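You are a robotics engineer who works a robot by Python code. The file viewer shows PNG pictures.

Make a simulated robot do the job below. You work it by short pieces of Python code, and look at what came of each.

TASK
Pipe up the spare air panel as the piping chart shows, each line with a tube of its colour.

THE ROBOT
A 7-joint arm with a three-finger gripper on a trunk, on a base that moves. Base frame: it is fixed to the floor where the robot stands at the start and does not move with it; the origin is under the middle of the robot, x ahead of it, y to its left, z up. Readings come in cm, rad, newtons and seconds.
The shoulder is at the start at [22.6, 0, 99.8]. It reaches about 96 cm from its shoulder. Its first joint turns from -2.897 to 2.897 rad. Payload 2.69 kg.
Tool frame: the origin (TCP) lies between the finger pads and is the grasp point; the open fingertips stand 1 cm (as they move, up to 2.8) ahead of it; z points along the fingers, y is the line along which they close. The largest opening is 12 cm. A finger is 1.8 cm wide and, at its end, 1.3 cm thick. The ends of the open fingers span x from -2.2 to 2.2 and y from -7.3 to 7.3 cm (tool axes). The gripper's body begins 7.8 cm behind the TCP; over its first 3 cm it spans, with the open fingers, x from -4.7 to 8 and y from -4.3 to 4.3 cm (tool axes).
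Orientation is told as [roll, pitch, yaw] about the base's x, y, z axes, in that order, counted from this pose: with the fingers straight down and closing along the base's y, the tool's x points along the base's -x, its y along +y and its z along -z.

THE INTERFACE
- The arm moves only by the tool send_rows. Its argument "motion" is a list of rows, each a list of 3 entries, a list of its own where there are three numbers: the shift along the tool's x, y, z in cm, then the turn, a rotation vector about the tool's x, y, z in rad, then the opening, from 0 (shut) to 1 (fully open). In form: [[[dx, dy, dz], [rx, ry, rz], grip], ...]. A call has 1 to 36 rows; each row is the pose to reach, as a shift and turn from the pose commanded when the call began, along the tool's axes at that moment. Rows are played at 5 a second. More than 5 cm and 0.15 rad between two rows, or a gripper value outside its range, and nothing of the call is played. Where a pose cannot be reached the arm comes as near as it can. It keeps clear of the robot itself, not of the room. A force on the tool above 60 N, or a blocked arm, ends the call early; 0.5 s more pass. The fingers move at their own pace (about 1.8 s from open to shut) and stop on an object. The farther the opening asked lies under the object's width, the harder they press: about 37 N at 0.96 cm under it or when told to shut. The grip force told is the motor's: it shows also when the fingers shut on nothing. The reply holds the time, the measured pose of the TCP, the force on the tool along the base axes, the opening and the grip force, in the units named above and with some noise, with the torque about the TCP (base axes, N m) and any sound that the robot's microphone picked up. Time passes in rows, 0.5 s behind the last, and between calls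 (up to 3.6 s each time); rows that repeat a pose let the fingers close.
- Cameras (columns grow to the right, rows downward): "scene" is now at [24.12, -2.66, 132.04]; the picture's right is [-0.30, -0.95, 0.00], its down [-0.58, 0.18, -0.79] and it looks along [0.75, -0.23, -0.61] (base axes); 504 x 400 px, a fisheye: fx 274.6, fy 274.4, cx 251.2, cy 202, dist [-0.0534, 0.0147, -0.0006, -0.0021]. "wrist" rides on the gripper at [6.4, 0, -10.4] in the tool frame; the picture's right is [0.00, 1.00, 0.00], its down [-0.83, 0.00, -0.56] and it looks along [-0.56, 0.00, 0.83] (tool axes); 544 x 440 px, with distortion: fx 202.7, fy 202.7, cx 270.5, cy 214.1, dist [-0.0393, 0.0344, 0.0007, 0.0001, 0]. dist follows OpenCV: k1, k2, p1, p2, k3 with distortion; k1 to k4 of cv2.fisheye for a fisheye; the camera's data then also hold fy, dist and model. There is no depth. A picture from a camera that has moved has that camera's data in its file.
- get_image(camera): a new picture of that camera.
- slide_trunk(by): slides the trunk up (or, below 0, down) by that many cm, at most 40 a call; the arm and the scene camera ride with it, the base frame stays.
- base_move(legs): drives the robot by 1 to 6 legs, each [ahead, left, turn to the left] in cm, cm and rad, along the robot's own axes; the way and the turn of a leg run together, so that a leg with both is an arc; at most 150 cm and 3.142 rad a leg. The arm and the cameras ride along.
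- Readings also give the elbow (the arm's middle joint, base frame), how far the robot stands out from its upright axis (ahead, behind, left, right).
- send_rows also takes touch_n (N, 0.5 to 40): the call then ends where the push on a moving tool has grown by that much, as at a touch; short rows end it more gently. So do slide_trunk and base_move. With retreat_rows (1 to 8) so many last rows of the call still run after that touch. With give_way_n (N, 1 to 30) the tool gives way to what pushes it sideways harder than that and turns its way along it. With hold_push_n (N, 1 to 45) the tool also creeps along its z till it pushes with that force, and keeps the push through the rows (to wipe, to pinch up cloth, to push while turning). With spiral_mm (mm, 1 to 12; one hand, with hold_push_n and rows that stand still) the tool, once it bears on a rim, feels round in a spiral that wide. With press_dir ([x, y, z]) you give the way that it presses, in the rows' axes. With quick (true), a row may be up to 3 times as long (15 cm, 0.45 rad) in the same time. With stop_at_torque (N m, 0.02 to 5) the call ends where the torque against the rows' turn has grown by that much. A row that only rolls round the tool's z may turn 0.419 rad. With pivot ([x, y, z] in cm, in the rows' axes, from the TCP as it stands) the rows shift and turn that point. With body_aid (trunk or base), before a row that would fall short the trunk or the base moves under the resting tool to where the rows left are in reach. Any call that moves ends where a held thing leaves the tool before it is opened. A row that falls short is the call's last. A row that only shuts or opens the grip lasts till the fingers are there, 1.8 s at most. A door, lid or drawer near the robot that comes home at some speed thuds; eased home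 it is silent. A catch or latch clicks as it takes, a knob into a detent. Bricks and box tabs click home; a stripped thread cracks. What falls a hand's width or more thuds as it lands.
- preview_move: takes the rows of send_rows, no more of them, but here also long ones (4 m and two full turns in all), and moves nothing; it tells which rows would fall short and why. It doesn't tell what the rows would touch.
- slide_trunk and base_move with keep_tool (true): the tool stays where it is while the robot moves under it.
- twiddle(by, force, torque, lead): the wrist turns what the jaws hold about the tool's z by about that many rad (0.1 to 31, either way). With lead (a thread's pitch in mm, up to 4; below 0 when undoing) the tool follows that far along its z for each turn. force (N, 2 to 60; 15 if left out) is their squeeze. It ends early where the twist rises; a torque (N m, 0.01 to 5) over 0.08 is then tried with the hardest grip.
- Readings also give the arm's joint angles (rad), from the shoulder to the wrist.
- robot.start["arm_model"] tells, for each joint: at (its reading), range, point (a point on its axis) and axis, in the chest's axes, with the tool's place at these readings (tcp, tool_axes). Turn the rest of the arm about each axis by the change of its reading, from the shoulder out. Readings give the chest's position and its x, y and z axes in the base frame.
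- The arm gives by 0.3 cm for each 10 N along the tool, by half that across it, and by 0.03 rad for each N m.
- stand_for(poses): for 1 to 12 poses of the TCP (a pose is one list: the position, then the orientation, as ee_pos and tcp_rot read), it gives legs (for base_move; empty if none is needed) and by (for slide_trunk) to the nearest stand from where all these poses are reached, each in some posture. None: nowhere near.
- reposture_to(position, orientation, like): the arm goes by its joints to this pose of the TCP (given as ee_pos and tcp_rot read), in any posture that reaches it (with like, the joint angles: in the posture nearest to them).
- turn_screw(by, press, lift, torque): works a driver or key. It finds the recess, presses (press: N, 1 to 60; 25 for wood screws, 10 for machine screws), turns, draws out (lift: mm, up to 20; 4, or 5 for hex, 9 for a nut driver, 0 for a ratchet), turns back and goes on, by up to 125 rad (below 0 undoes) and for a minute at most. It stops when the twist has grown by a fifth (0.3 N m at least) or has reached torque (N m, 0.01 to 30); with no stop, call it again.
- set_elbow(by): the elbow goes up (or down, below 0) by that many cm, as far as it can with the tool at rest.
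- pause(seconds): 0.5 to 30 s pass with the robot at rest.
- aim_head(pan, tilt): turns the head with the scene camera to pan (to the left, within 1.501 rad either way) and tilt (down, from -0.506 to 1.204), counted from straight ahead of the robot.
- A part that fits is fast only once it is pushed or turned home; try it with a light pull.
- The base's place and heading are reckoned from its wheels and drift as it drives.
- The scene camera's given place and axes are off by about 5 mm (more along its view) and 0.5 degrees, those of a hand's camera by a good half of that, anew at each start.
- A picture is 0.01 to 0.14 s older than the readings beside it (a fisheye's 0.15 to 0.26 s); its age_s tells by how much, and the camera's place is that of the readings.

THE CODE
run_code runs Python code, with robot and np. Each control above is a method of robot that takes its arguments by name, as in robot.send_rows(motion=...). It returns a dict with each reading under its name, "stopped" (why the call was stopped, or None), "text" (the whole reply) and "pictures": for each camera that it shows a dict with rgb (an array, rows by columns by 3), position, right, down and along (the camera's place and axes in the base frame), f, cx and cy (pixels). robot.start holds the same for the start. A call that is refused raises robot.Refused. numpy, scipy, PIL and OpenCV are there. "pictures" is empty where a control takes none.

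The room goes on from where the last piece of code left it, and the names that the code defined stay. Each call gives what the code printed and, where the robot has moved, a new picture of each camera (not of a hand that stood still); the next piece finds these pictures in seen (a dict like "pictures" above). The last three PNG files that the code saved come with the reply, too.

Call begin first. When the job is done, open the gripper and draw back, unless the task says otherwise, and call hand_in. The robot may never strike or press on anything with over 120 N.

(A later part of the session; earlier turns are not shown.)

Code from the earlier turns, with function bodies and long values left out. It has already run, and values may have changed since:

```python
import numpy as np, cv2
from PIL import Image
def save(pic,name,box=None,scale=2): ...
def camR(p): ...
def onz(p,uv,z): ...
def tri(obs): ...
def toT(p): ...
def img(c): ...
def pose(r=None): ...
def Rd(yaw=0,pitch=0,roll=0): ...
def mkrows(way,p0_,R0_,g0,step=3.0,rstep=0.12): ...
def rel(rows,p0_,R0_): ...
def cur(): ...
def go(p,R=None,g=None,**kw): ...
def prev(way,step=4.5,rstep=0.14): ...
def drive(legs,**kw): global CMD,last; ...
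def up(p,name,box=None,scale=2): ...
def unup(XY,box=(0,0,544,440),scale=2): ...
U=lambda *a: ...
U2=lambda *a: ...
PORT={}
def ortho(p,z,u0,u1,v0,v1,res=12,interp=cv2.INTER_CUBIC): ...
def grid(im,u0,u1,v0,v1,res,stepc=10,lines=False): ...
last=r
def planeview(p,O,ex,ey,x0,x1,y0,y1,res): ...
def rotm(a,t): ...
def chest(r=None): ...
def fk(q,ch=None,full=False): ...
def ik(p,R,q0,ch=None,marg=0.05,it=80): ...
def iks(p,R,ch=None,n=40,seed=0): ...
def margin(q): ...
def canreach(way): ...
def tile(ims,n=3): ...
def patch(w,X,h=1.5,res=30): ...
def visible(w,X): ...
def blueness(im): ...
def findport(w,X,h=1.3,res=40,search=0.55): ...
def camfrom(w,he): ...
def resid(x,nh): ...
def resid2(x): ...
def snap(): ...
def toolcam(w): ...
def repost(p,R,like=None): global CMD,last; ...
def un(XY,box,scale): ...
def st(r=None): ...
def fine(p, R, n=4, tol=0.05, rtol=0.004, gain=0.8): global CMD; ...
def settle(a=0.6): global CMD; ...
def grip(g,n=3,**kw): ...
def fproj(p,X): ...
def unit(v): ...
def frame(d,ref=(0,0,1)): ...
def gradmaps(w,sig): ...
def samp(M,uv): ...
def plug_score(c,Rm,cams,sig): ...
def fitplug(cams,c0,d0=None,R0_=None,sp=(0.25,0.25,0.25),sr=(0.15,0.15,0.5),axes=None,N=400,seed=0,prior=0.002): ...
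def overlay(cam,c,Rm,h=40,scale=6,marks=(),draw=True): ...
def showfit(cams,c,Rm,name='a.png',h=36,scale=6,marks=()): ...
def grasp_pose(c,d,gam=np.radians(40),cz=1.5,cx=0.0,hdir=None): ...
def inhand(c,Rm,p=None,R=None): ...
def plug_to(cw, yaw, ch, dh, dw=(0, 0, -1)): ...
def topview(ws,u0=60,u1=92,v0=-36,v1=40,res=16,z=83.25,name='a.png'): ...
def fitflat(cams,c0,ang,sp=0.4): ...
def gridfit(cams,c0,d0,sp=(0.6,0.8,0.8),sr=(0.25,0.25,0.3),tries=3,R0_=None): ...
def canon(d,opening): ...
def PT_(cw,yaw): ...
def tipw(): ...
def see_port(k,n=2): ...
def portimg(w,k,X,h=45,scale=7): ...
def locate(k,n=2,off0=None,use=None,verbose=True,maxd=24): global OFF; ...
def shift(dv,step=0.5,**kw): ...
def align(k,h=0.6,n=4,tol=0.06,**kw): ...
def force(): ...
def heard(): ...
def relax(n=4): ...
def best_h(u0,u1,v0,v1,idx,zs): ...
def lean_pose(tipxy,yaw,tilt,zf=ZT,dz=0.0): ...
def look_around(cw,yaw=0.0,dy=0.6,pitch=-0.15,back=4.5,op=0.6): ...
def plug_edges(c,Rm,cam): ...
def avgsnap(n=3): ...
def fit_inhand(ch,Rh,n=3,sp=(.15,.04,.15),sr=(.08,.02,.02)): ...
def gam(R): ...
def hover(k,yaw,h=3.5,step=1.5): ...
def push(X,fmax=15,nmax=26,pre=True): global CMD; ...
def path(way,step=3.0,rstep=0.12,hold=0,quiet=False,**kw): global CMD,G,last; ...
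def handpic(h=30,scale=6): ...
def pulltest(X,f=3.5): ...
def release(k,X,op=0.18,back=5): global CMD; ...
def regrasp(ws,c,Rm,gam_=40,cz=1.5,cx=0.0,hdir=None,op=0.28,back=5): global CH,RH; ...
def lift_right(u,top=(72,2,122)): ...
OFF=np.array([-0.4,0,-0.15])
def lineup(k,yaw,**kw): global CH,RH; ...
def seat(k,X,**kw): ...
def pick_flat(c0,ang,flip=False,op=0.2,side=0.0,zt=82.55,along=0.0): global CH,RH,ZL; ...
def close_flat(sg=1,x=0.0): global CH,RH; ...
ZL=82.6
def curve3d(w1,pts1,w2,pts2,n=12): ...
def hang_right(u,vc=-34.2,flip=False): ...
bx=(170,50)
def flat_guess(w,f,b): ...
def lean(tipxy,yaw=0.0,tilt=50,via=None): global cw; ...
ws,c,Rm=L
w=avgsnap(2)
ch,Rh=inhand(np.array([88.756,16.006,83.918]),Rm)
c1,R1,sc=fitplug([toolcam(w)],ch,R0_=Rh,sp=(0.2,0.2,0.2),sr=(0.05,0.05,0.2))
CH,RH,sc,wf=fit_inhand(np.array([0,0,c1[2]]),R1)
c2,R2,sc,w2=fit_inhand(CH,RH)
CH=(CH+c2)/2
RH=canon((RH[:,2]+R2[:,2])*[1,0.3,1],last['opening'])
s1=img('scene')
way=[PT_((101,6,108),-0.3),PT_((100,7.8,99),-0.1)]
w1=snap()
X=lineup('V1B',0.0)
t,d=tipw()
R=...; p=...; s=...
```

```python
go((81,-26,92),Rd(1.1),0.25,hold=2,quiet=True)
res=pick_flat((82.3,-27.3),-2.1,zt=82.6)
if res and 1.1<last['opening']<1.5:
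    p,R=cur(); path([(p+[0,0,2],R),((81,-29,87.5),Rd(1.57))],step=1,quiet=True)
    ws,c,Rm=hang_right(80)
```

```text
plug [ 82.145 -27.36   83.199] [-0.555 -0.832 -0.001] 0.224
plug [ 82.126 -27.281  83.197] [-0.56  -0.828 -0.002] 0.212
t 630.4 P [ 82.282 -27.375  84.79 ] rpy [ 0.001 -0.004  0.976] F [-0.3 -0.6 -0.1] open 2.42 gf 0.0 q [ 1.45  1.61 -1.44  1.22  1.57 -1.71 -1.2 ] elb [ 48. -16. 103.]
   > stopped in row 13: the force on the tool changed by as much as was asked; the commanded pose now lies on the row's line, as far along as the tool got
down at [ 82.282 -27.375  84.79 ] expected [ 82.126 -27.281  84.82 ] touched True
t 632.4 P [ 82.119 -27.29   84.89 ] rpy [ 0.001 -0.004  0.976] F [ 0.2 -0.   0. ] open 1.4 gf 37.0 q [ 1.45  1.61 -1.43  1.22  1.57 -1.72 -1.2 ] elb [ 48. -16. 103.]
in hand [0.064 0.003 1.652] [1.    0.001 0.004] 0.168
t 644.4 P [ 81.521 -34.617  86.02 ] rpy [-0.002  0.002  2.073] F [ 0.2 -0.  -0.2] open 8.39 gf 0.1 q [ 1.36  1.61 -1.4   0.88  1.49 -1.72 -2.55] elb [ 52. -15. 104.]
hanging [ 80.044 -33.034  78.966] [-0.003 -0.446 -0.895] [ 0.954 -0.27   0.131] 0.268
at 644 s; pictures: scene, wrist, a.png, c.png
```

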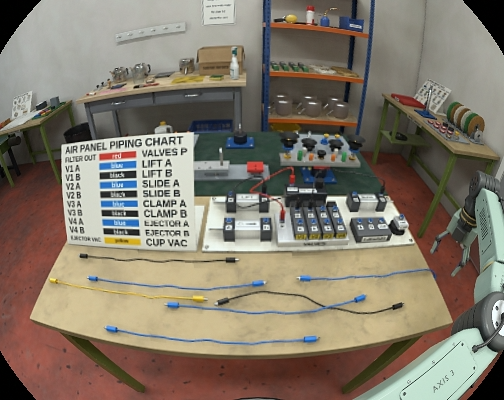

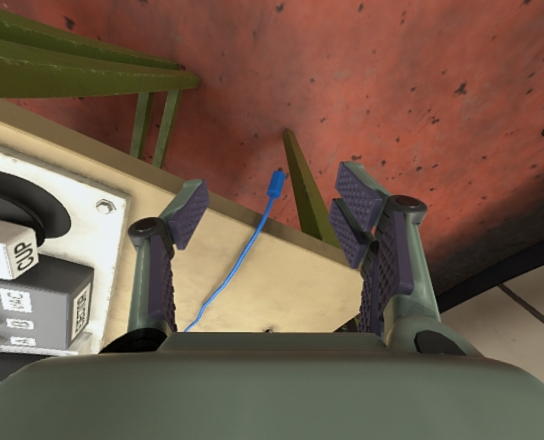

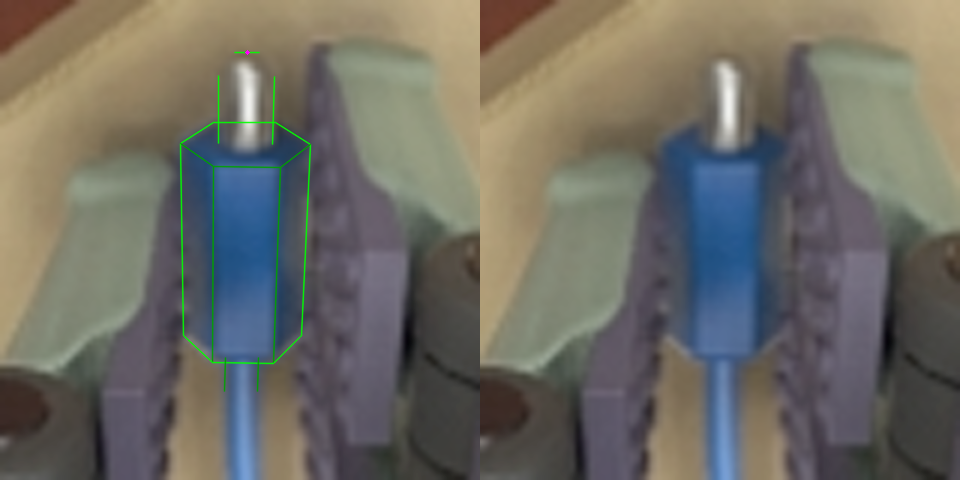

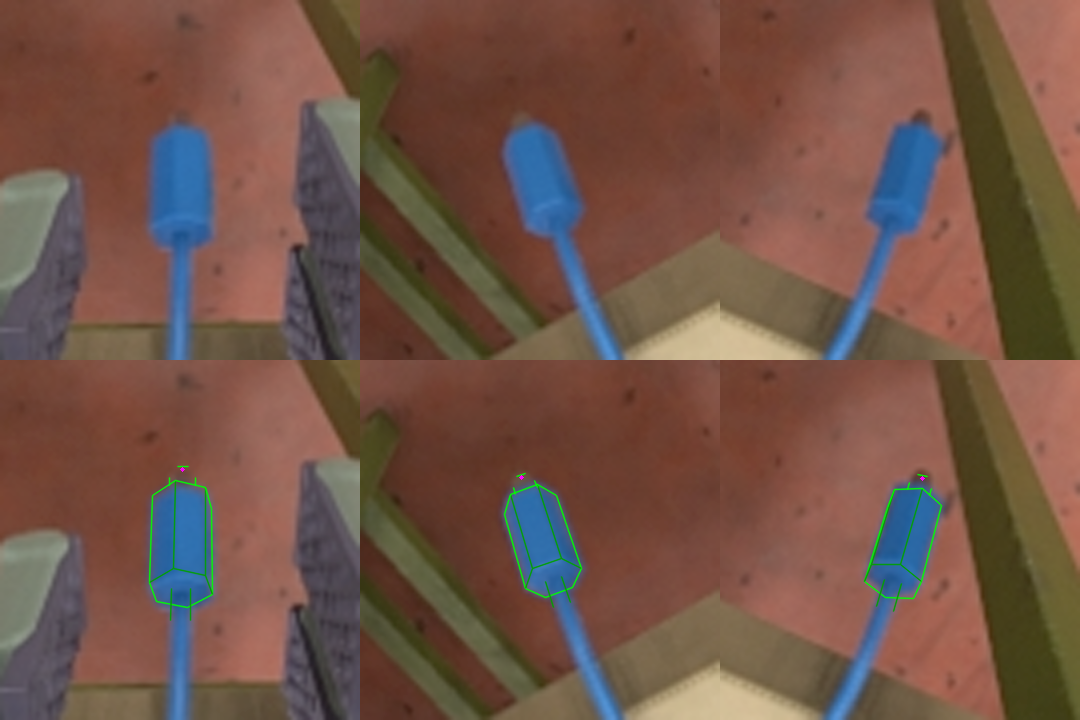

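```python
ok=regrasp(ws,c,Rm,gam_=41,cx=0.0,cz=1.55);print(ok)
if ok:
    p,R=cur()
    way=[(p+[0,-1,7],R),((80,-27,96),Rd(1.2,-0.3)),PT_((80,-12,104),0.5),PT_((79,-2,115),0.2),PT_((78,1,123),0.2),PT_((80,-4,123),0.1)]
    print(canreach(way)[1]); path(way,step=1.5,rstep=0.07,hold=10)
    s1=img('scene')
    way=[PT_((81.5,-5,116),0.1),PT_((91,-8,110),0.1),PT_((102,-11,102),0.1),PT_(PORT['SLA']+OFF+[0,0,6.5],0.1)]
    print(canreach(way)[1]); path(way,step=1.5,hold=3);settle()
    s=img('scene');save(np.concatenate([s1['rgb'][100:330,240:480],s['rgb'][100:330,240:480]],1),'b.png',None,3)
```

```text
refit [ 80.059 -33.169  78.815] [ 0.015 -0.135 -0.151] [ 0.009 -0.44  -0.898] 0.27
t 648.4 P [ 80.033 -33.552  80.32 ] rpy [ 0.006 -0.263  1.591] F [0.8 0.6 0. ] open 3.39 gf 0.0 q [ 1.24  1.51 -1.33  0.54  1.53 -1.82 -2.27] elb [ 55. -14. 101.]
before closing [ 0.023 -0.043  1.552] [ 0.659 -0.004  0.752]
t 650.2 P [ 80.033 -33.552  80.34 ] rpy [ 0.006 -0.263  1.591] F [-0.   0.1 -0.2] open 1.23 gf 37.2 q [ 1.24  1.51 -1.33  0.54  1.53 -1.82 -2.27] elb [ 55. -14. 101.]
in hand [-0.143  0.02   1.506] 41.8 0.226
True
every row is in reach
t 662.0 P [ 79.055  -4.103 124.07 ] rpy [-0.008 -0.728  0.107] F [-0.1 -0.1 -0.2] open 1.23 gf 36.6 q [ 1.72  1.92 -0.73  1.74  1.99 -1.56  0.23] elb [ 38. -13. 117.]
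every row is in reach
t 668.6 P [106.271 -11.404  96.11 ] rpy [-0.008 -0.728  0.107] F [ 0.2 -0.  -0. ] open 1.23 gf 36.9 q [ 1.23  1.58 -1.29  1.35  1.51 -1.12  0.01] elb [ 55. -13. 104.]
at 669 s; pictures: scene, wrist, a.png, b.png
```

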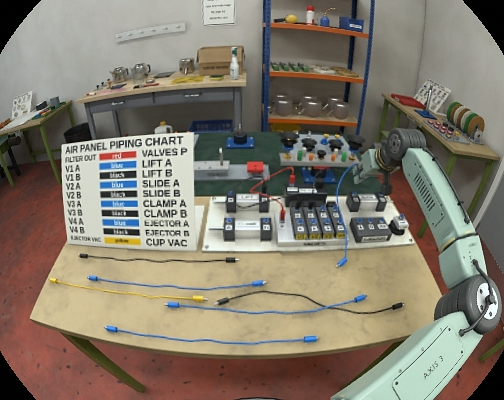

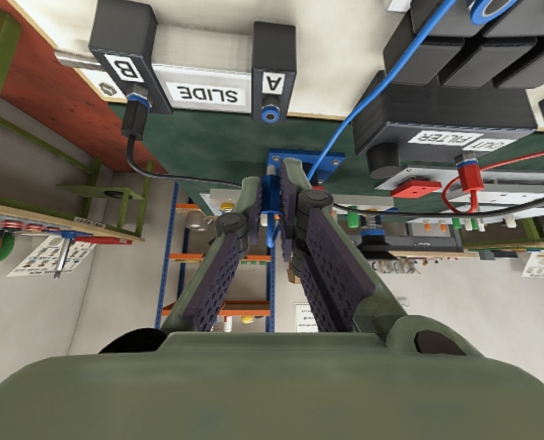

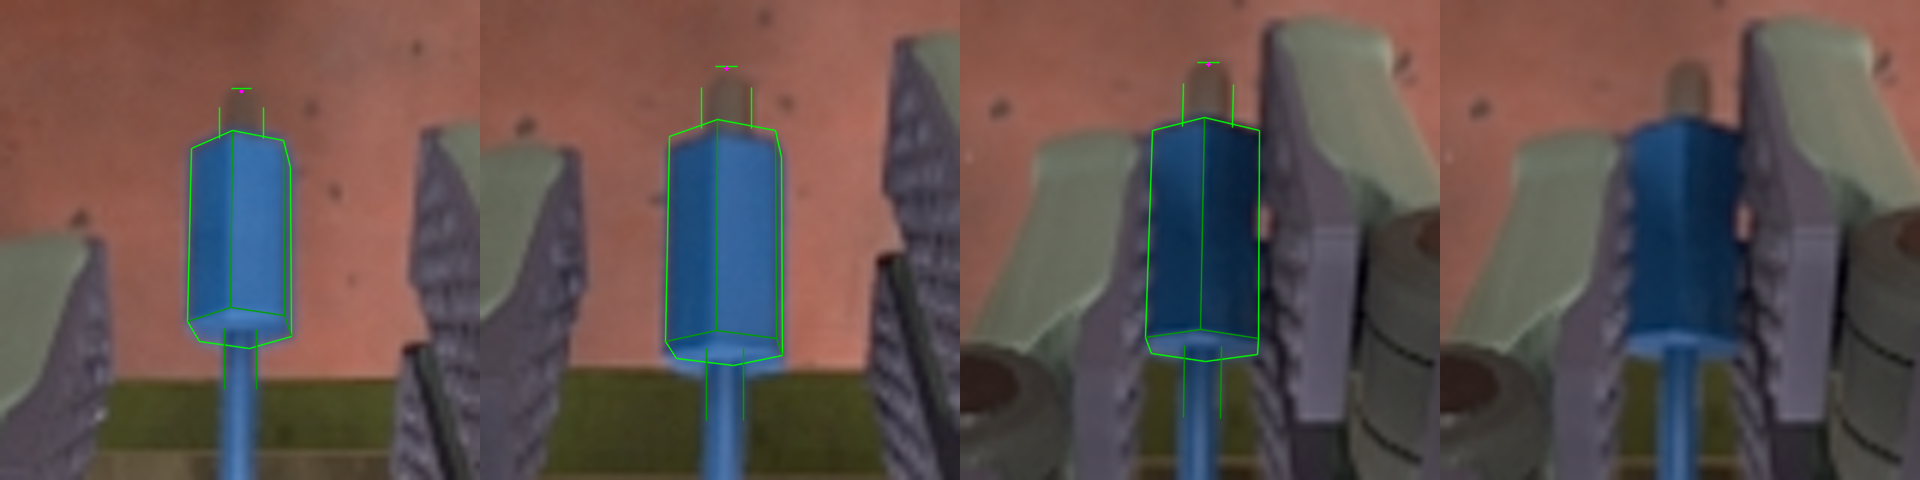

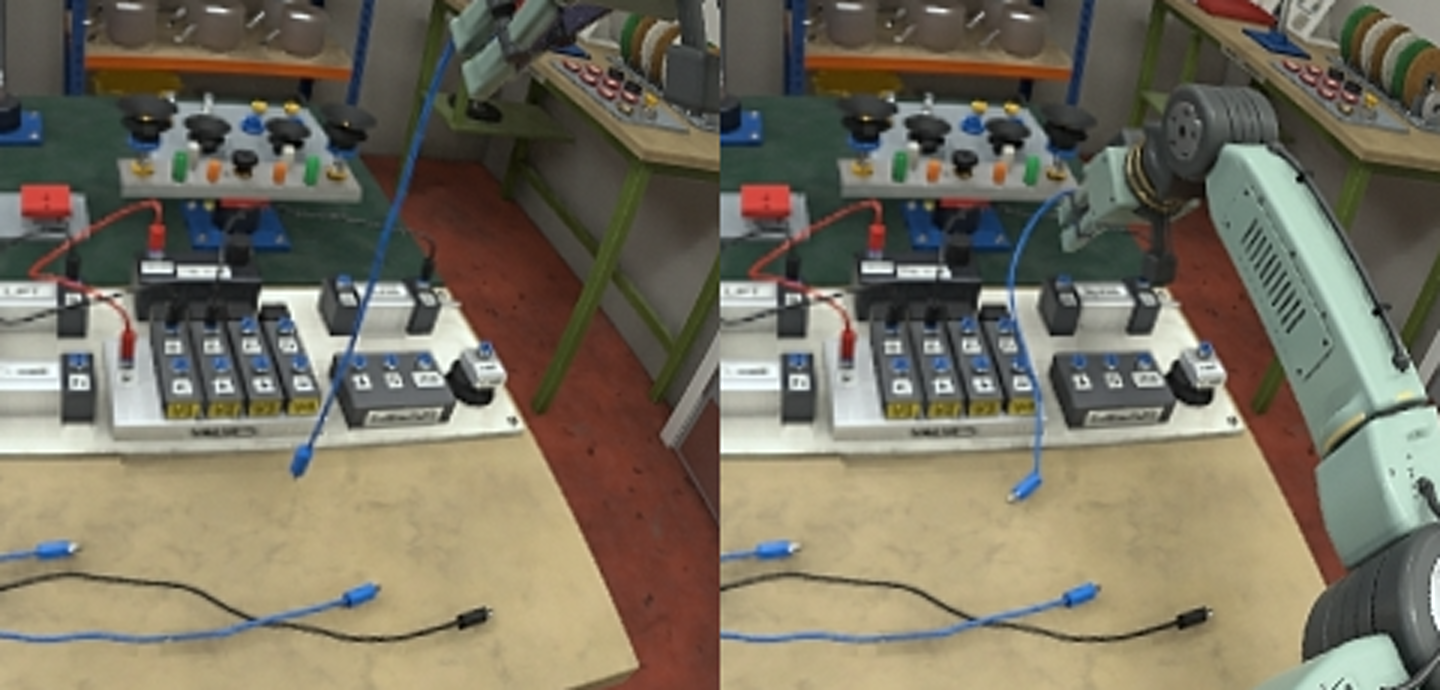

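```python
OFF=np.array([-0.42,-0.05,-0.14])
X=lineup('SLA',0.1)
Image.open('a.png').save('b.png')
t,d=tipw(); print(t-X)
if np.hypot(*(t-X)[:2])<0.4 and seat('SLA',X,op=0.17):
    p,R=cur()
    path([(p+[-5,-1,6],R),((84,-4,102),Rd(0.0,-0.2))],step=2,hold=2)
    grip(0.6,quiet=True); w=snap(); save(w,'c.png',(170,50,400,330),3)
```

```text
off [-0.398 -0.049 -0.114] rot [0. 0. 0.] sd [0.229 0.027 0.194] {'SLA': [0.0, -0.0]}
in hand [-0.122  0.026  1.487] 43.2 0.247 was [-0.143  0.02   1.506] 41.8
off [-0.439 -0.185 -0.171] rot [ 0.002  0.002 -0.002] sd [0.025 0.016 0.022] {'V4B': [-0.0, -0.0], 'SLA': [0.0, 0.0]}
  tip error [ 0.238 -0.02  -0.073]
off [-0.453 -0.108 -0.18 ] rot [0. 0. 0.] sd [0.255 0.031 0.157] {'SLA': [-0.0, 0.0]}
  tip error [-0.023  0.003 -0.111] axis [-0.014 -0.001 -1.   ]
[0.202 0.015 0.911]
0 [ 0.313  0.005 -0.059] [ 0.   0.1 -0.1] 1.23 []
1 [ 0.161  0.063 -0.189] [-1.8  0.3  1.1] 1.23 []
2 [ 0.164  0.073 -0.317] [-0.   0.   2.2] 1.23 []
3 [ 0.269  0.068 -0.455] [0.5 0.3 3.3] 1.23 []
4 [ 0.206  0.08  -0.432] [ 3.3 -0.4  5.3] 1.23 []
5 [ 0.209  0.069 -0.472] [ 1.  -0.3  6.3] 1.23 []
6 [ 0.229  0.102 -0.712] [ 1.  -1.1  7.9] 1.23 []
7 [ 0.294  0.023 -0.532] [-1.2 -0.1 10. ] 1.23 []
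8 [ 0.202  0.033 -0.765] [ 0.9 -0.1 11.9] 1.23 []
9 [ 0.174  0.021 -0.765] [-0.8 -1.6 12.1] 1.23 []
10 [ 0.164  0.022 -0.795] [-1.4 -0.6 14. ] 1.23 []
11 [ 0.192  0.037 -1.061] [-1.4 -0.1 16.5] 1.23 []
12 [ 0.198  0.041 -1.068] [-0.5 -0.7 18.3] 1.23 []
13 [ 0.195  0.038 -1.066] [-0.7 -0.2 20.2] 1.23 []
14 [ 0.305  0.107 -0.994] [ 1.5  0.5 22.2] 1.23 ['heard: snap']
snapped True
pull [-1.7  0.1 -4.7] moved [-0.113  0.005 -0.06 ] []
holds True
relaxed [0.6 0.9 0.7]
t 698.8 P [103.156 -11.985  94.84 ] rpy [-0.009 -0.726  0.107] F [ 0.1  0.5 -0.7] open 2.03 gf 0.0 q [ 1.31  1.52 -1.25  1.47  1.46 -1.15  0.03] elb [ 53. -15. 102.]
t 701.8 P [ 84.045  -4.123 102.2  ] rpy [-0.001 -0.198 -0.002] F [-0.9  0.7  0.4] open 2.03 gf 0.1 q [ 1.49  1.86 -1.2   1.78  1.87 -1.67  0.38] elb [ 46. -14. 114.]
at 704 s; pictures: scene, wrist, b.png, a.png, c.png
```

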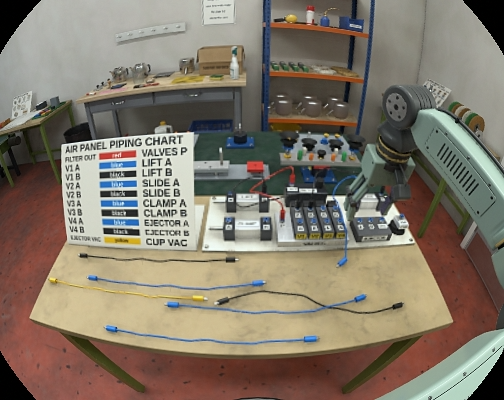

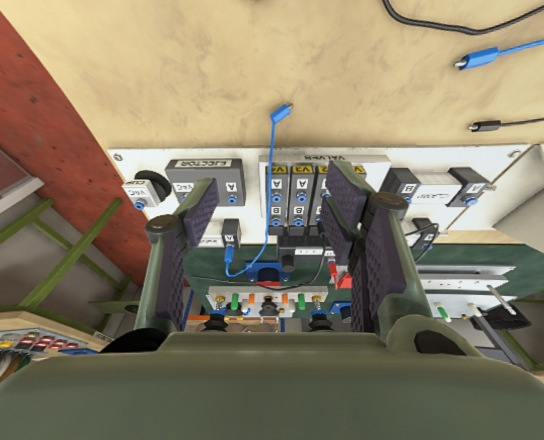

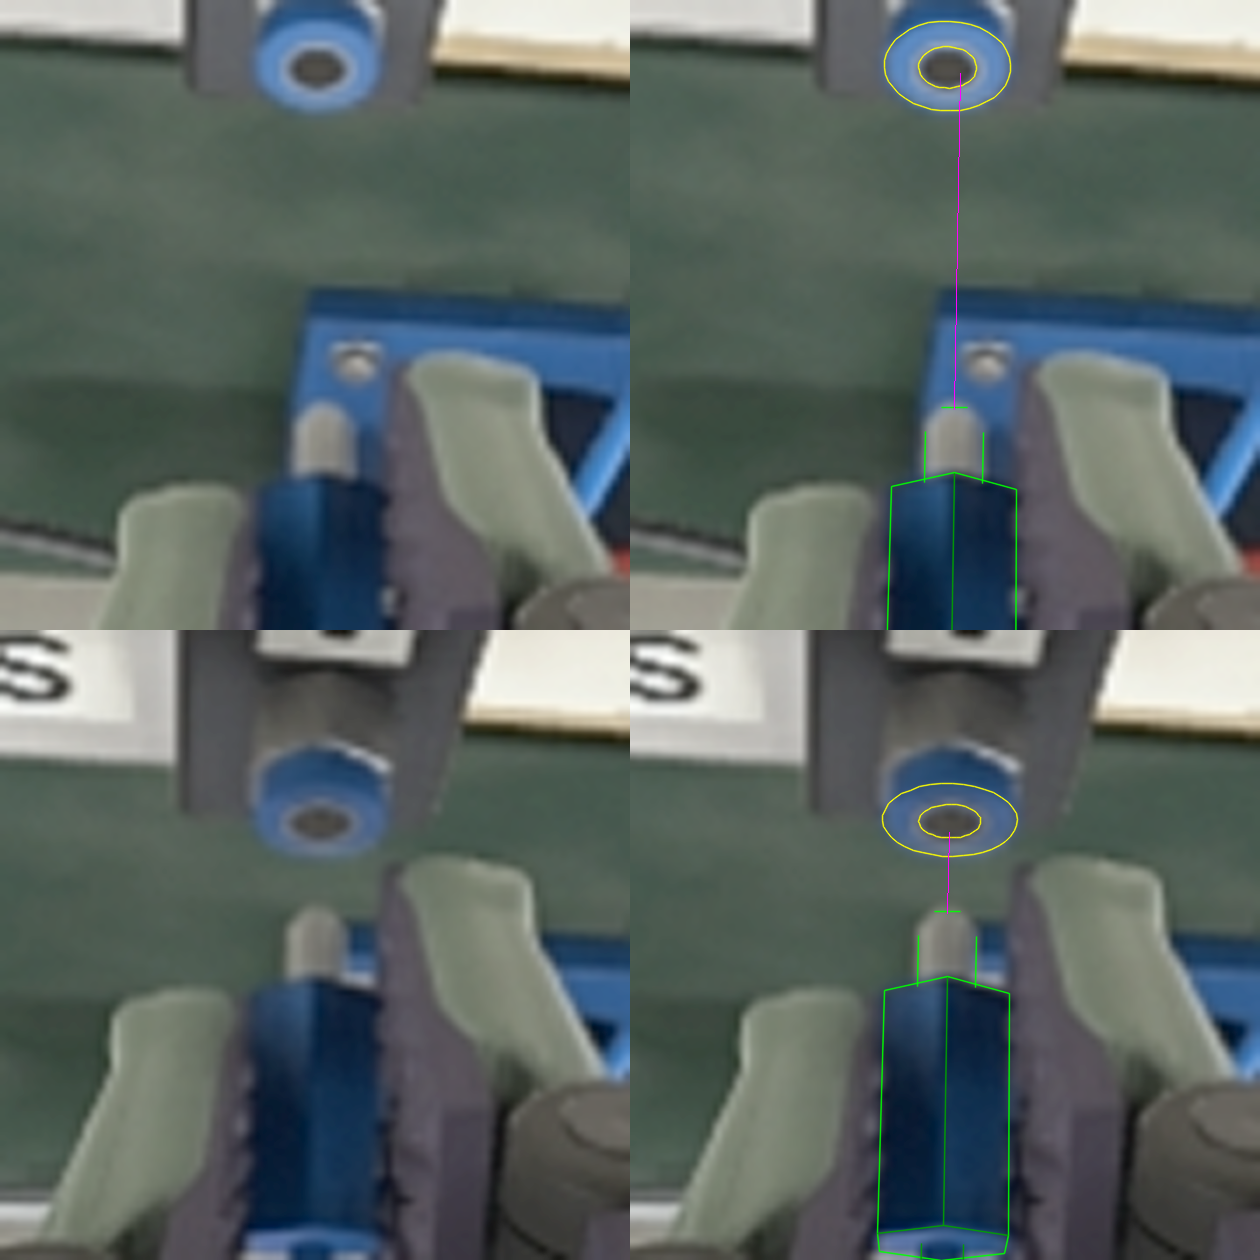

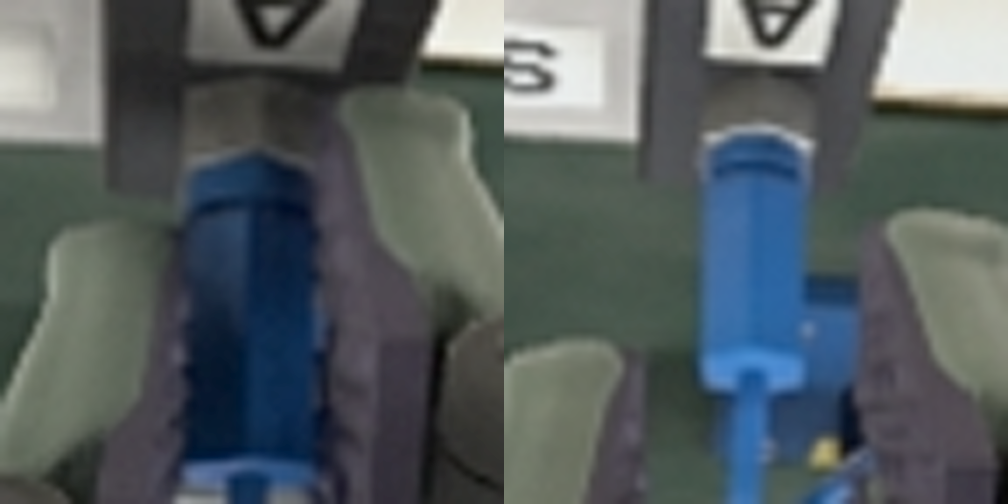

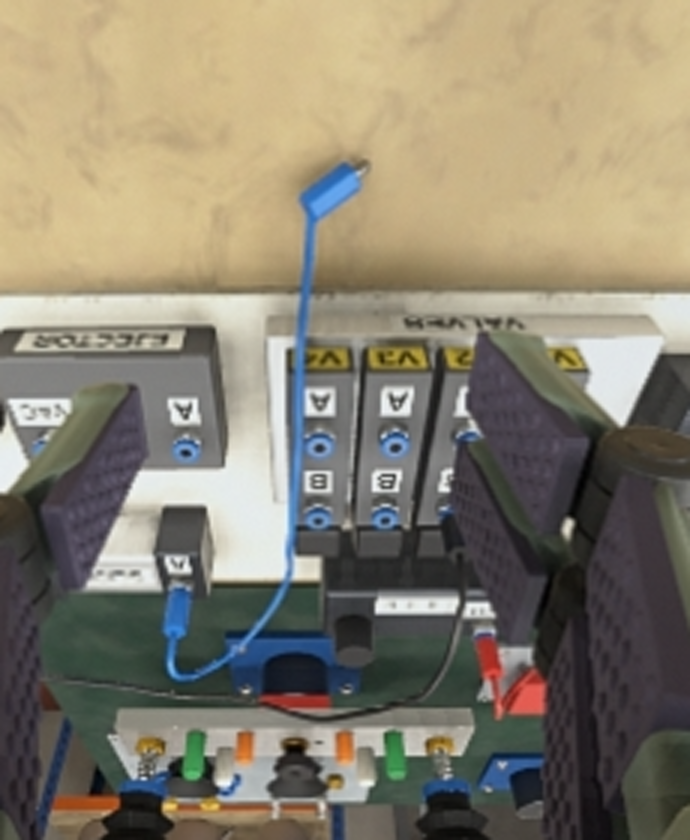

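```python
def repress(k,yaw,X,gam_=40,cz=2.0,op=0.2,corner=True):
    global CH,RH
    g=np.radians(gam_); d=np.array([np.sin(g),0,np.cos(g)])
    CH=np.array([0.05,0.03,cz]); RH=canon(d,1.2 if corner else 1.4)
    c=X+[0,0,1.25]; p,R=PT_(c,yaw)
    path([(p-R[:,2]*5+[0,0,4],R,op),(p-R[:,2]*5,R,op),(p-R[:,2]*2.5,R,op)],step=1.5,hold=2,quiet=True);settle()
    w=avgsnap(2); c1,R1,sc=fitplug([w],c,R0_=R@RH,axes=camR(w),sp=(.25,.25,.05),sr=(.01,.01,.1)); print('plug at',c1,c1-c,round(sc,3))
    p,R=PT_(c1,yaw); r=go(p,R,step=0.5,touch_n=4,hold=1)
    i0=overlay(w,c1,R1,36,7)
    if r['stopped']: return
    grip(0); relax(); i1=handpic(36,7); t0,_=tipw()
    for i in range(12):
        F=force(); lat=np.clip(F[:2]*0.025,-0.12,0.12)*(np.abs(F[:2])>1.2)
        shift((lat[0],lat[1],-0.2),step=0.3,hold=3,quiet=True); F=force(); print(tipw()[0]-t0,np.round(F,1),heard())
        if F[2]>16: break
    i2=handpic(36,7); print('holds',pulltest(X)); release(k,X,op=0.17)
    Image.fromarray(np.concatenate([i0,i1,i2],1)).save('b.png')
repress('SLA',0.1,X+[0.15,0,0])
```

```text
plug at [107.355 -11.496  90.099] [ 0.006 -0.017  0.019] 0.197
t 709.3 P [106.094 -11.69   91.79 ] rpy [-0.004 -0.702  0.097] F [0.5 0.2 0.2] open 2.36 gf 0.0 q [ 1.23  1.54 -1.34  1.36  1.48 -1.09  0.02] elb [ 56. -13. 102.]
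t 710.9 P [106.276 -11.661  91.82 ] rpy [-0.006 -0.702  0.097] F [ 0.3 -0.1  0.1] open 1.24 gf 37.0 q [ 1.23  1.54 -1.34  1.36  1.47 -1.09  0.02] elb [ 56. -13. 102.]
relaxed [ 0.3 -0.1  0.1]
[ 0.008  0.009 -0.004] [ 0.4 -0.3  3.2] []
[-0.005 -0.004 -0.001] [ 0.4 -0.9  6.4] []
[-0.239  0.089 -0.096] [ 0.8 -1.1  8.9] []
[-0.246  0.084 -0.111] [ 1.2 -1.4 12.2] []
[-0.246  0.082 -0.114] [ 0.9  0.4 15.1] []
[-0.248  0.088 -0.12 ] [ 1.3  0.  17.8] []
pull [-0.   1.9 -3.7] moved [0.003 0.002 0.016] []
holds True
relaxed [-1.3  0.9 -0.3]
t 726.9 P [102.972 -11.821  95.45 ] rpy [-0.003 -0.7    0.096] F [0.5 0.2 0.4] open 2.03 gf 0.0 q [ 1.3   1.56 -1.27  1.45  1.5  -1.17  0.04] elb [ 53. -14. 103.]
at 727 s; pictures: scene, wrist, a.png, b.png
```

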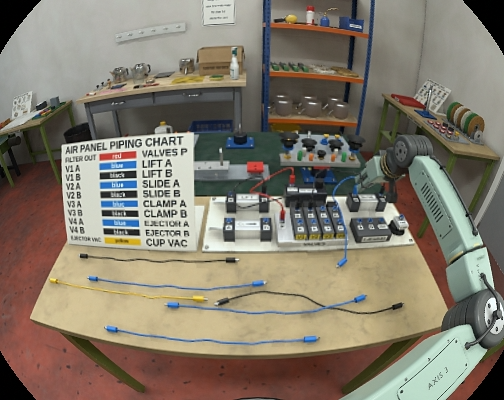

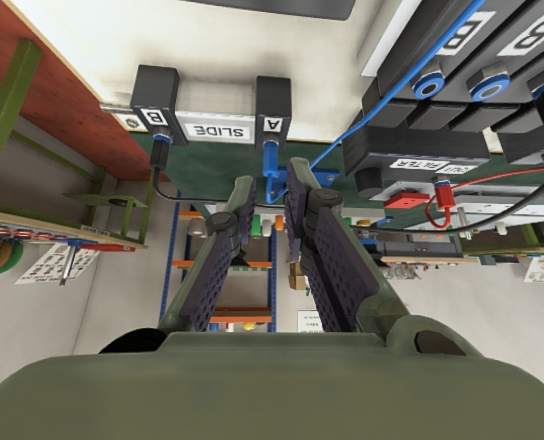

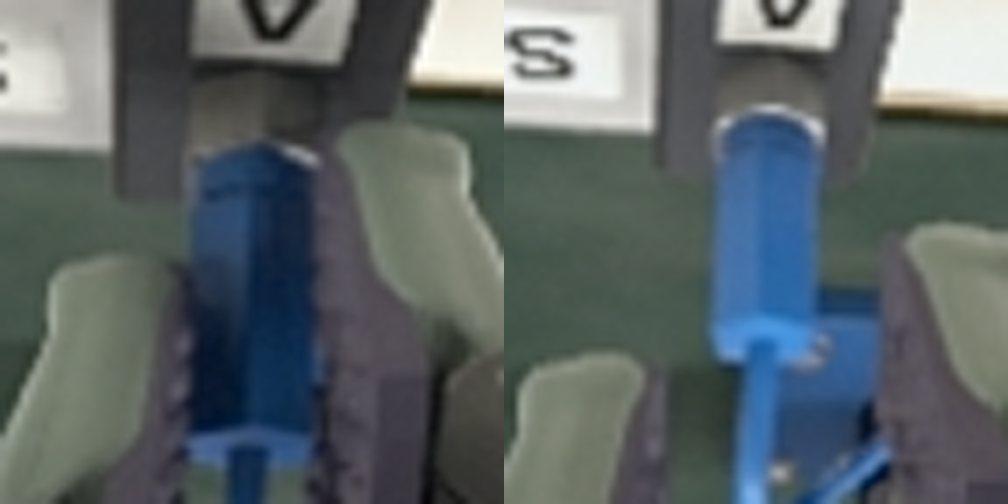

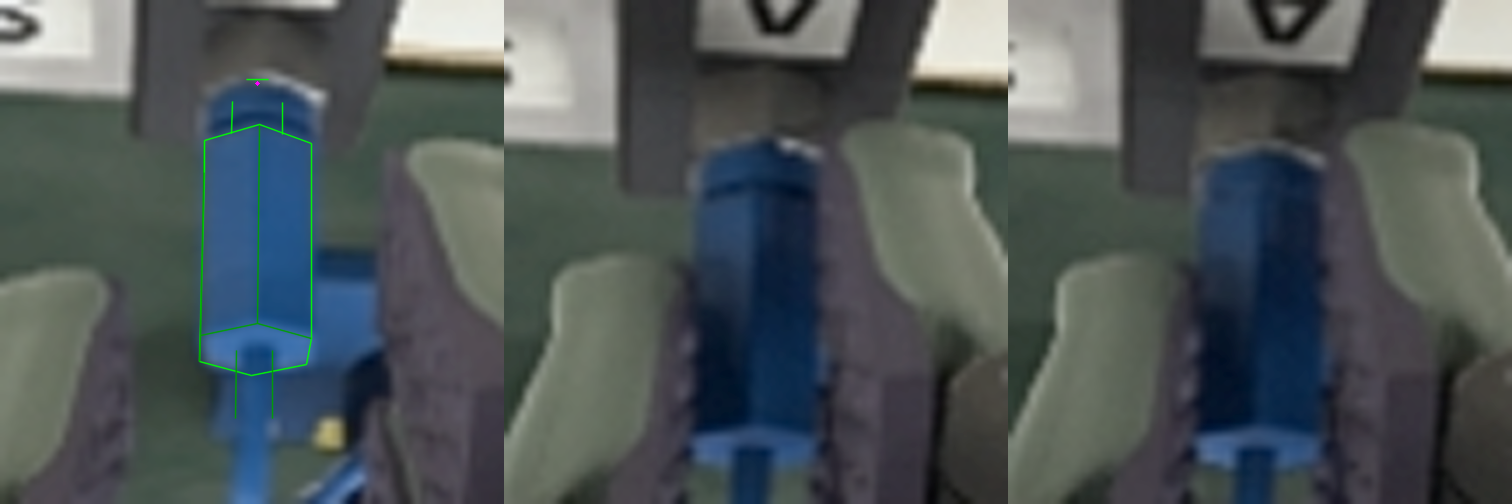

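```python
c0,ang=flat_guess(w,un((352,174),bx,3),un((309,206),bx,3))
p,R=cur(); path([(p+[-5,-1,6],R),((85,-4,98),Rd(-0.3,-0.2))],step=2,quiet=True)
res=pick_flat(c0,ang,along=-0.3,zt=82.55)
if res and 1.1<last['opening']<1.5: L=lean((86.4,-2.2),via=[((84.5,-1.5,88.5),Rd(-0.2,-0.3))])
```

```text
guess [85.126 -2.849 83.2  ] 2.213870346437439
plug [85.291 -3.001 83.149] [-0.566  0.824  0.001] 0.23
plug [84.704 -2.819 83.145] [-0.424  0.906 -0.007] 0.216
t 734.7 P [85.185 -3.229 85.58 ] rpy [ 0.003  0.001 -1.024] F [-0.1 -0.8  0.5] open 2.38 gf 0.1 q [ 1.38  1.78 -1.57  1.79  1.78 -1.53  1.44] elb [ 51. -14. 110.]
   > stopped in row 7: the force on the tool changed by as much as was asked; the commanded pose now lies on the row's line, as far along as the tool got
down at [85.185 -3.229 85.58 ] expected [84.831 -3.09  84.77 ] touched True
stopped high
at 735 s; pictures: scene, wrist, a.png
```

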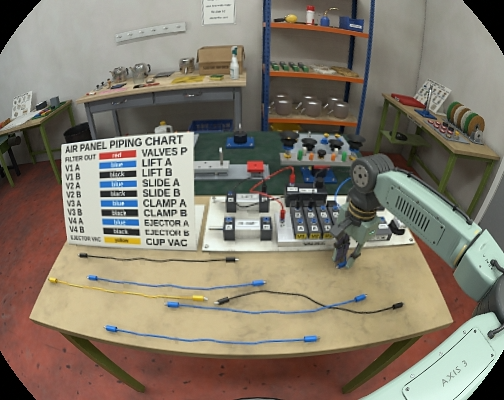

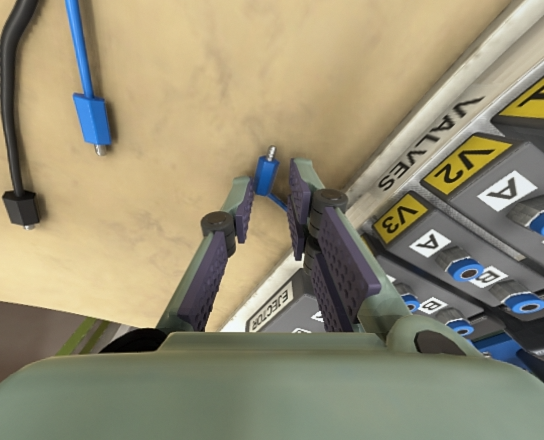

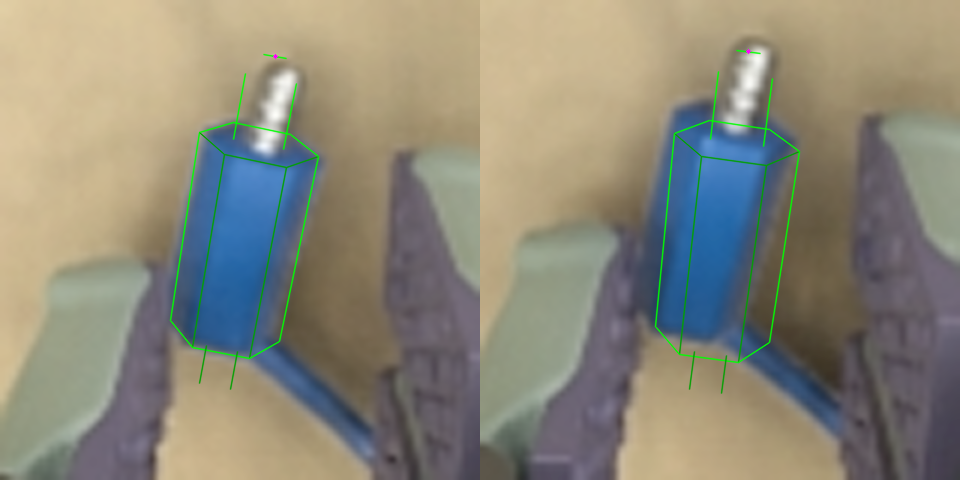

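```python
CMD=None; shift((0,0,3.5),step=1,hold=2,quiet=True)
w=snap(); c,Rm,sc=gridfit([w],(84.5,-2.7,83.15),(-0.4,0.9,0),sp=(0.5,0.5,0.02),sr=(0.01,0.25,0.01)); print(c,Rm[:,2],sc)
res=pick_flat(c,np.arctan2(Rm[1,2],Rm[0,2]),along=0.9,zt=82.55)
if res and 1.1<last['opening']<1.5:
    Image.open('a.png').save('b.png')
    p,R=cur(); R2=Rd(-0.1); pt=np.array([83.5,-2.0,ZL+0.65])-R2@CH
    path([(p+[0,0,1.2],R),(pt+[0,0,1.2],R2)],step=0.8,rstep=0.08,quiet=True); go(pt,R2,step=0.3,touch_n=3,quiet=True)
    grip(0.22,quiet=True); shift((0,0,3),step=1,hold=2)
```

```text
[84.531 -2.783 83.146] [-0.329  0.944 -0.001] 0.23885635530663693
plug [84.629 -2.732 83.149] [-0.308  0.951  0.001] 0.223
plug [84.693 -2.72  83.147] [-0.299  0.954  0.   ] 0.212
t 741.0 P [84.299 -1.838 84.77 ] rpy [-0.002  0.001 -1.262] F [ 1.   0.1 -0.3] open 2.38 gf 0.0 q [ 1.38  1.8  -1.58  1.84  1.79 -1.5   1.71] elb [ 51. -14. 110.]
   > stopped in row 12: the force on the tool changed by as much as was asked; the commanded pose now lies on the row's line, as far along as the tool got
down at [84.299 -1.838 84.77 ] expected [84.424 -1.861 84.77 ] touched True
t 742.9 P [84.225 -1.76  85.01 ] rpy [-0.001  0.    -1.268] F [0.1 0.  1. ] open 1.44 gf 37.1 q [ 1.38  1.8  -1.58  1.84  1.79 -1.5   1.72] elb [ 50. -14. 111.]
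in hand [-0.911  0.052  1.652] [ 1.     0.022 -0.003] 0.181
t 750.4 P [82.576 -1.995 87.89 ] rpy [ 0.003 -0.004 -0.11 ] F [ 0.  -0.   0.1] open 2.62 gf 0.1 q [ 1.43  1.76 -1.46  1.89  1.78 -1.61  0.58] elb [ 49. -15. 109.]
at 750 s; pictures: scene, wrist, a.png, b.png
```

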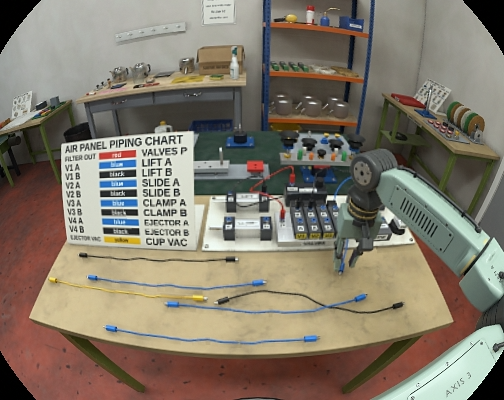

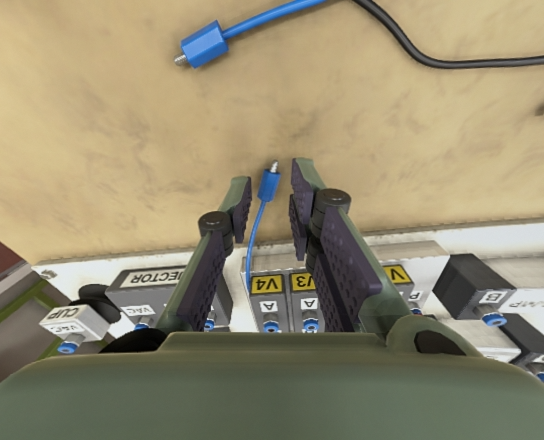

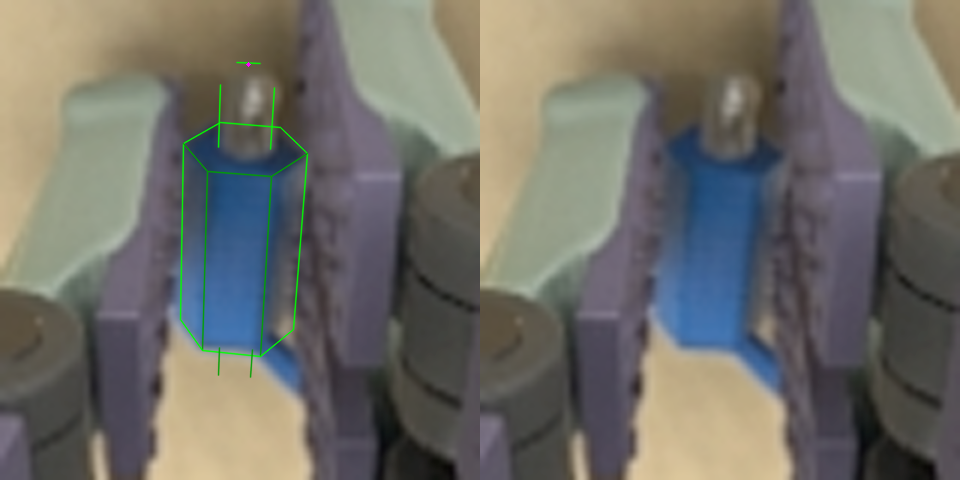

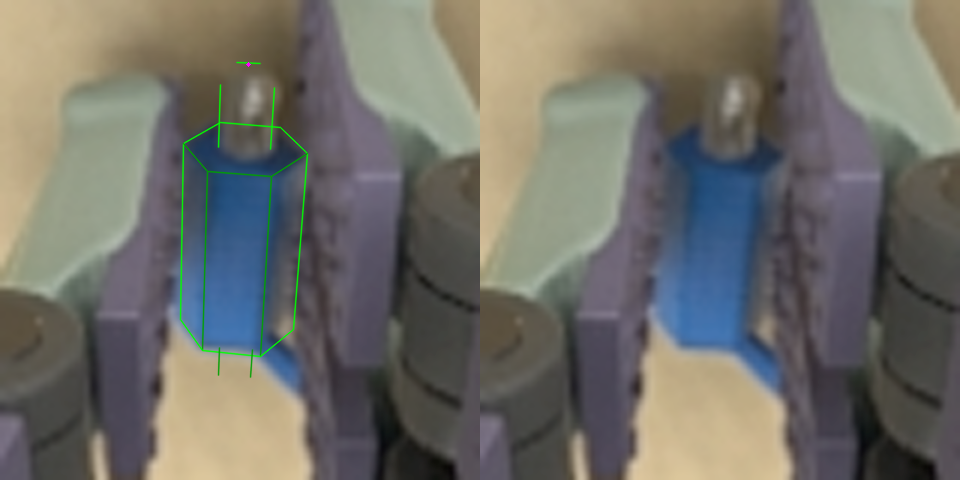

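```python
w=snap(); c0,ang=flat_guess(w,(272,174),(266,199))
res=pick_flat(c0,ang,along=-0.3,zt=82.55)
if res and 1.1<last['opening']<1.5: L=lean((86.5,-0.6),yaw=-0.2,via=[((84,-1,95),Rd(-0.2,-0.2)),((82,2,94),Rd(-0.3,-0.3)),((83,1,88.5),Rd(-0.25,-0.6))])
```

```text
guess [83.715 -2.19  83.2  ] 2.829990493897519
plug [83.614 -2.156 83.148] [-0.94   0.342  0.   ] 0.233
plug [83.652 -2.12  83.144] [-0.931  0.365 -0.004] 0.209
t 755.5 P [83.919 -2.398 84.86 ] rpy [ 0.001 -0.002 -0.366] F [0.4 0.8 0.7] open 2.35 gf 0.0 q [ 1.4   1.73 -1.53  1.85  1.73 -1.56  0.82] elb [ 50. -15. 108.]
   > stopped in row 13: the force on the tool changed by as much as was asked; the commanded pose now lies on the row's line, as far along as the tool got
down at [83.919 -2.398 84.86 ] expected [83.932 -2.23  84.77 ] touched True
t 757.5 P [83.914 -2.357 84.78 ] rpy [ 0.001 -0.002 -0.366] F [-0.   0.   0.2] open 1.39 gf 36.4 q [ 1.4   1.73 -1.53  1.85  1.73 -1.56  0.82] elb [ 50. -15. 108.]
in hand [0.452 0.052 1.653] [ 1.    -0.017  0.004] 0.179
t 770.8 P [86.756 -0.572 85.63 ] rpy [-0.004 -0.873 -0.195] F [-0.9 -0.2  0.8] open 1.39 gf 36.5 q [ 1.72  1.53 -1.61  2.39  0.78 -1.06  1.07] elb [ 39. -17. 101.]
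   > stopped in row 8: the force on the tool changed by as much as was asked; the commanded pose now lies on the row's line, as far along as the tool got
set at [86.756 -0.572 85.63 ] planned [86.731 -0.667 85.809] True
leaning [87.359 -0.83  84.318] [-0.645  0.244 -0.724] incl 46.0 0.245 tip z 82.6418728750274
at 779 s; pictures: scene, wrist, a.png, b.png, c.png
```

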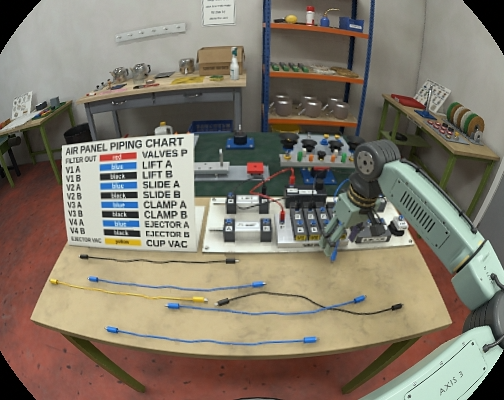

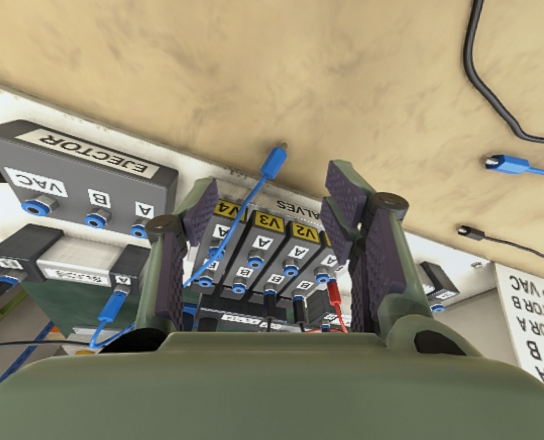

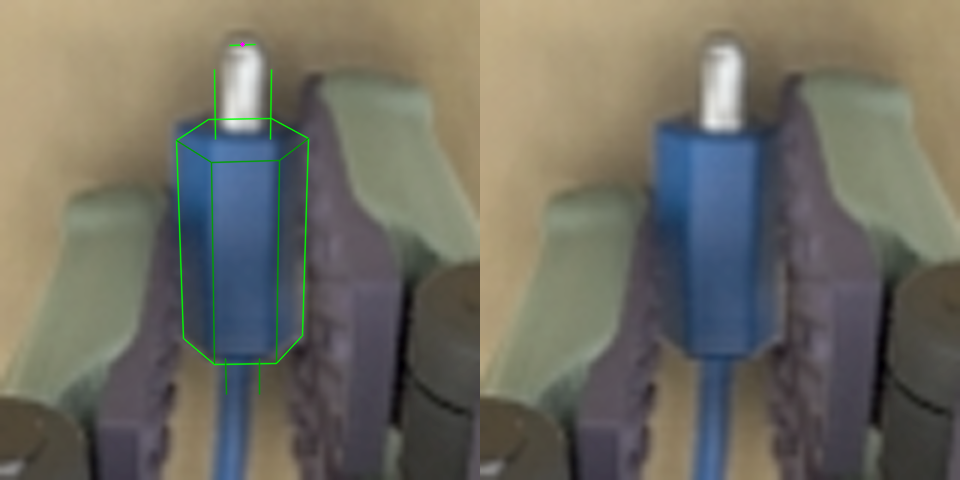

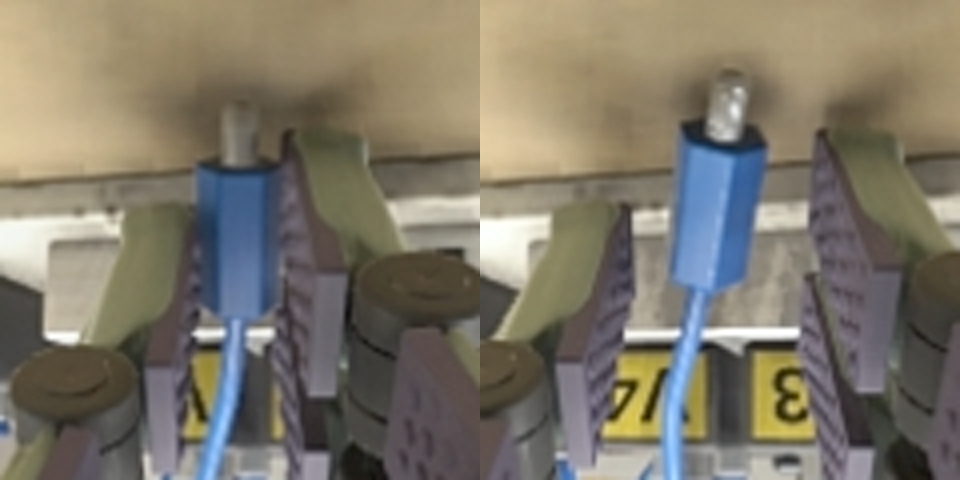

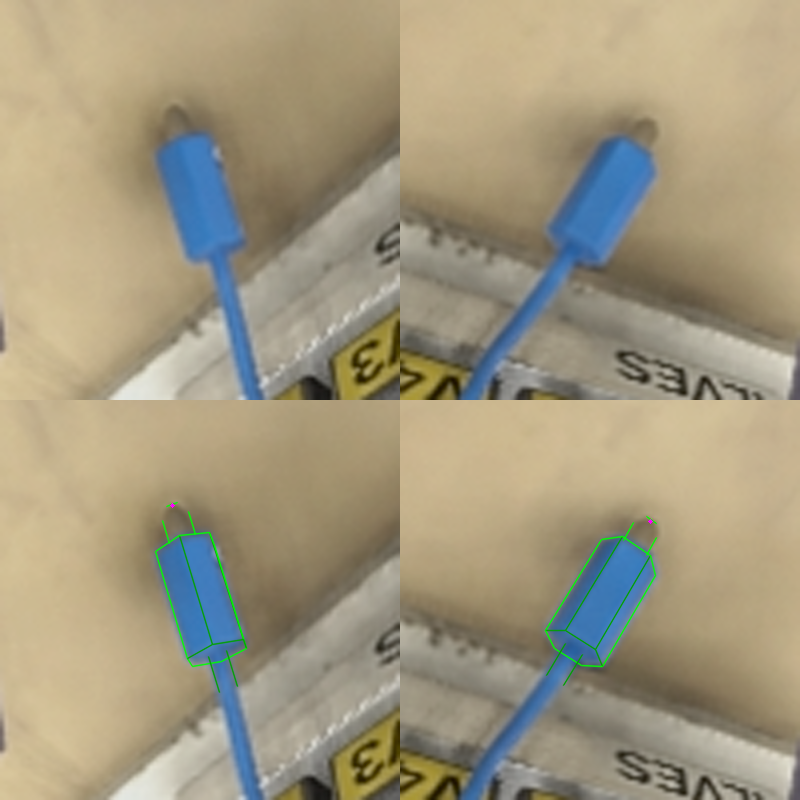

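```python
ws,c,Rm=L
ok=regrasp(ws,c,Rm,gam_=44,cz=1.8,cx=0.05,back=4.5,op=0.2);print(ok)
if ok:
    p,R=cur()
    way=[(p+[-0.5,0,6],R),PT_((88,1,98),0.0),PT_((94,3.5,100),0.0)]
    print(canreach(way)[1]);path(way,step=1.5,rstep=0.08,hold=3)
    w1=snap()
    hover('V2A',0.0,h=4.5); save(w1,'b.png',None,1)
```

```text
refit [87.377 -0.891 84.326] [ 0.019 -0.061  0.008] [-0.639  0.246 -0.729] 0.244
t 783.5 P [87.39  -0.923 86.16 ] rpy [-0.    -0.011 -0.36 ] F [ 0.4  1.1 -0.5] open 2.34 gf 0.0 q [ 1.3   1.74 -1.52  1.76  1.73 -1.58  0.83] elb [ 53. -14. 108.]
before closing [0.044 0.026 1.834] [0.693 0.005 0.721]
t 785.1 P [87.386 -0.914 86.16 ] rpy [-0.    -0.011 -0.36 ] F [-0.1 -0.1  0. ] open 1.24 gf 37.0 q [ 1.3   1.74 -1.52  1.76  1.73 -1.58  0.83] elb [ 53. -14. 108.]
in hand [ 0.063 -0.001  1.912] 43.4 0.207
True
every row is in reach
t 790.0 P [ 92.76    3.383 101.57 ] rpy [ 0.012 -0.759 -0.01 ] F [ 0.5 -0.2 -0.3] open 1.24 gf 36.4 q [ 1.47  1.71 -1.2   2.08  1.41 -1.21  0.7 ] elb [ 47. -16. 109.]
t 791.2 P [92.998  4.112 97.13 ] rpy [ 0.012 -0.759 -0.01 ] F [ 0.   0.3 -0.6] open 1.24 gf 36.6 q [ 1.47  1.67 -1.29  2.12  1.32 -1.17  0.75] elb [ 48. -16. 107.]
at 791 s; pictures: scene, wrist, a.png, b.png
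```

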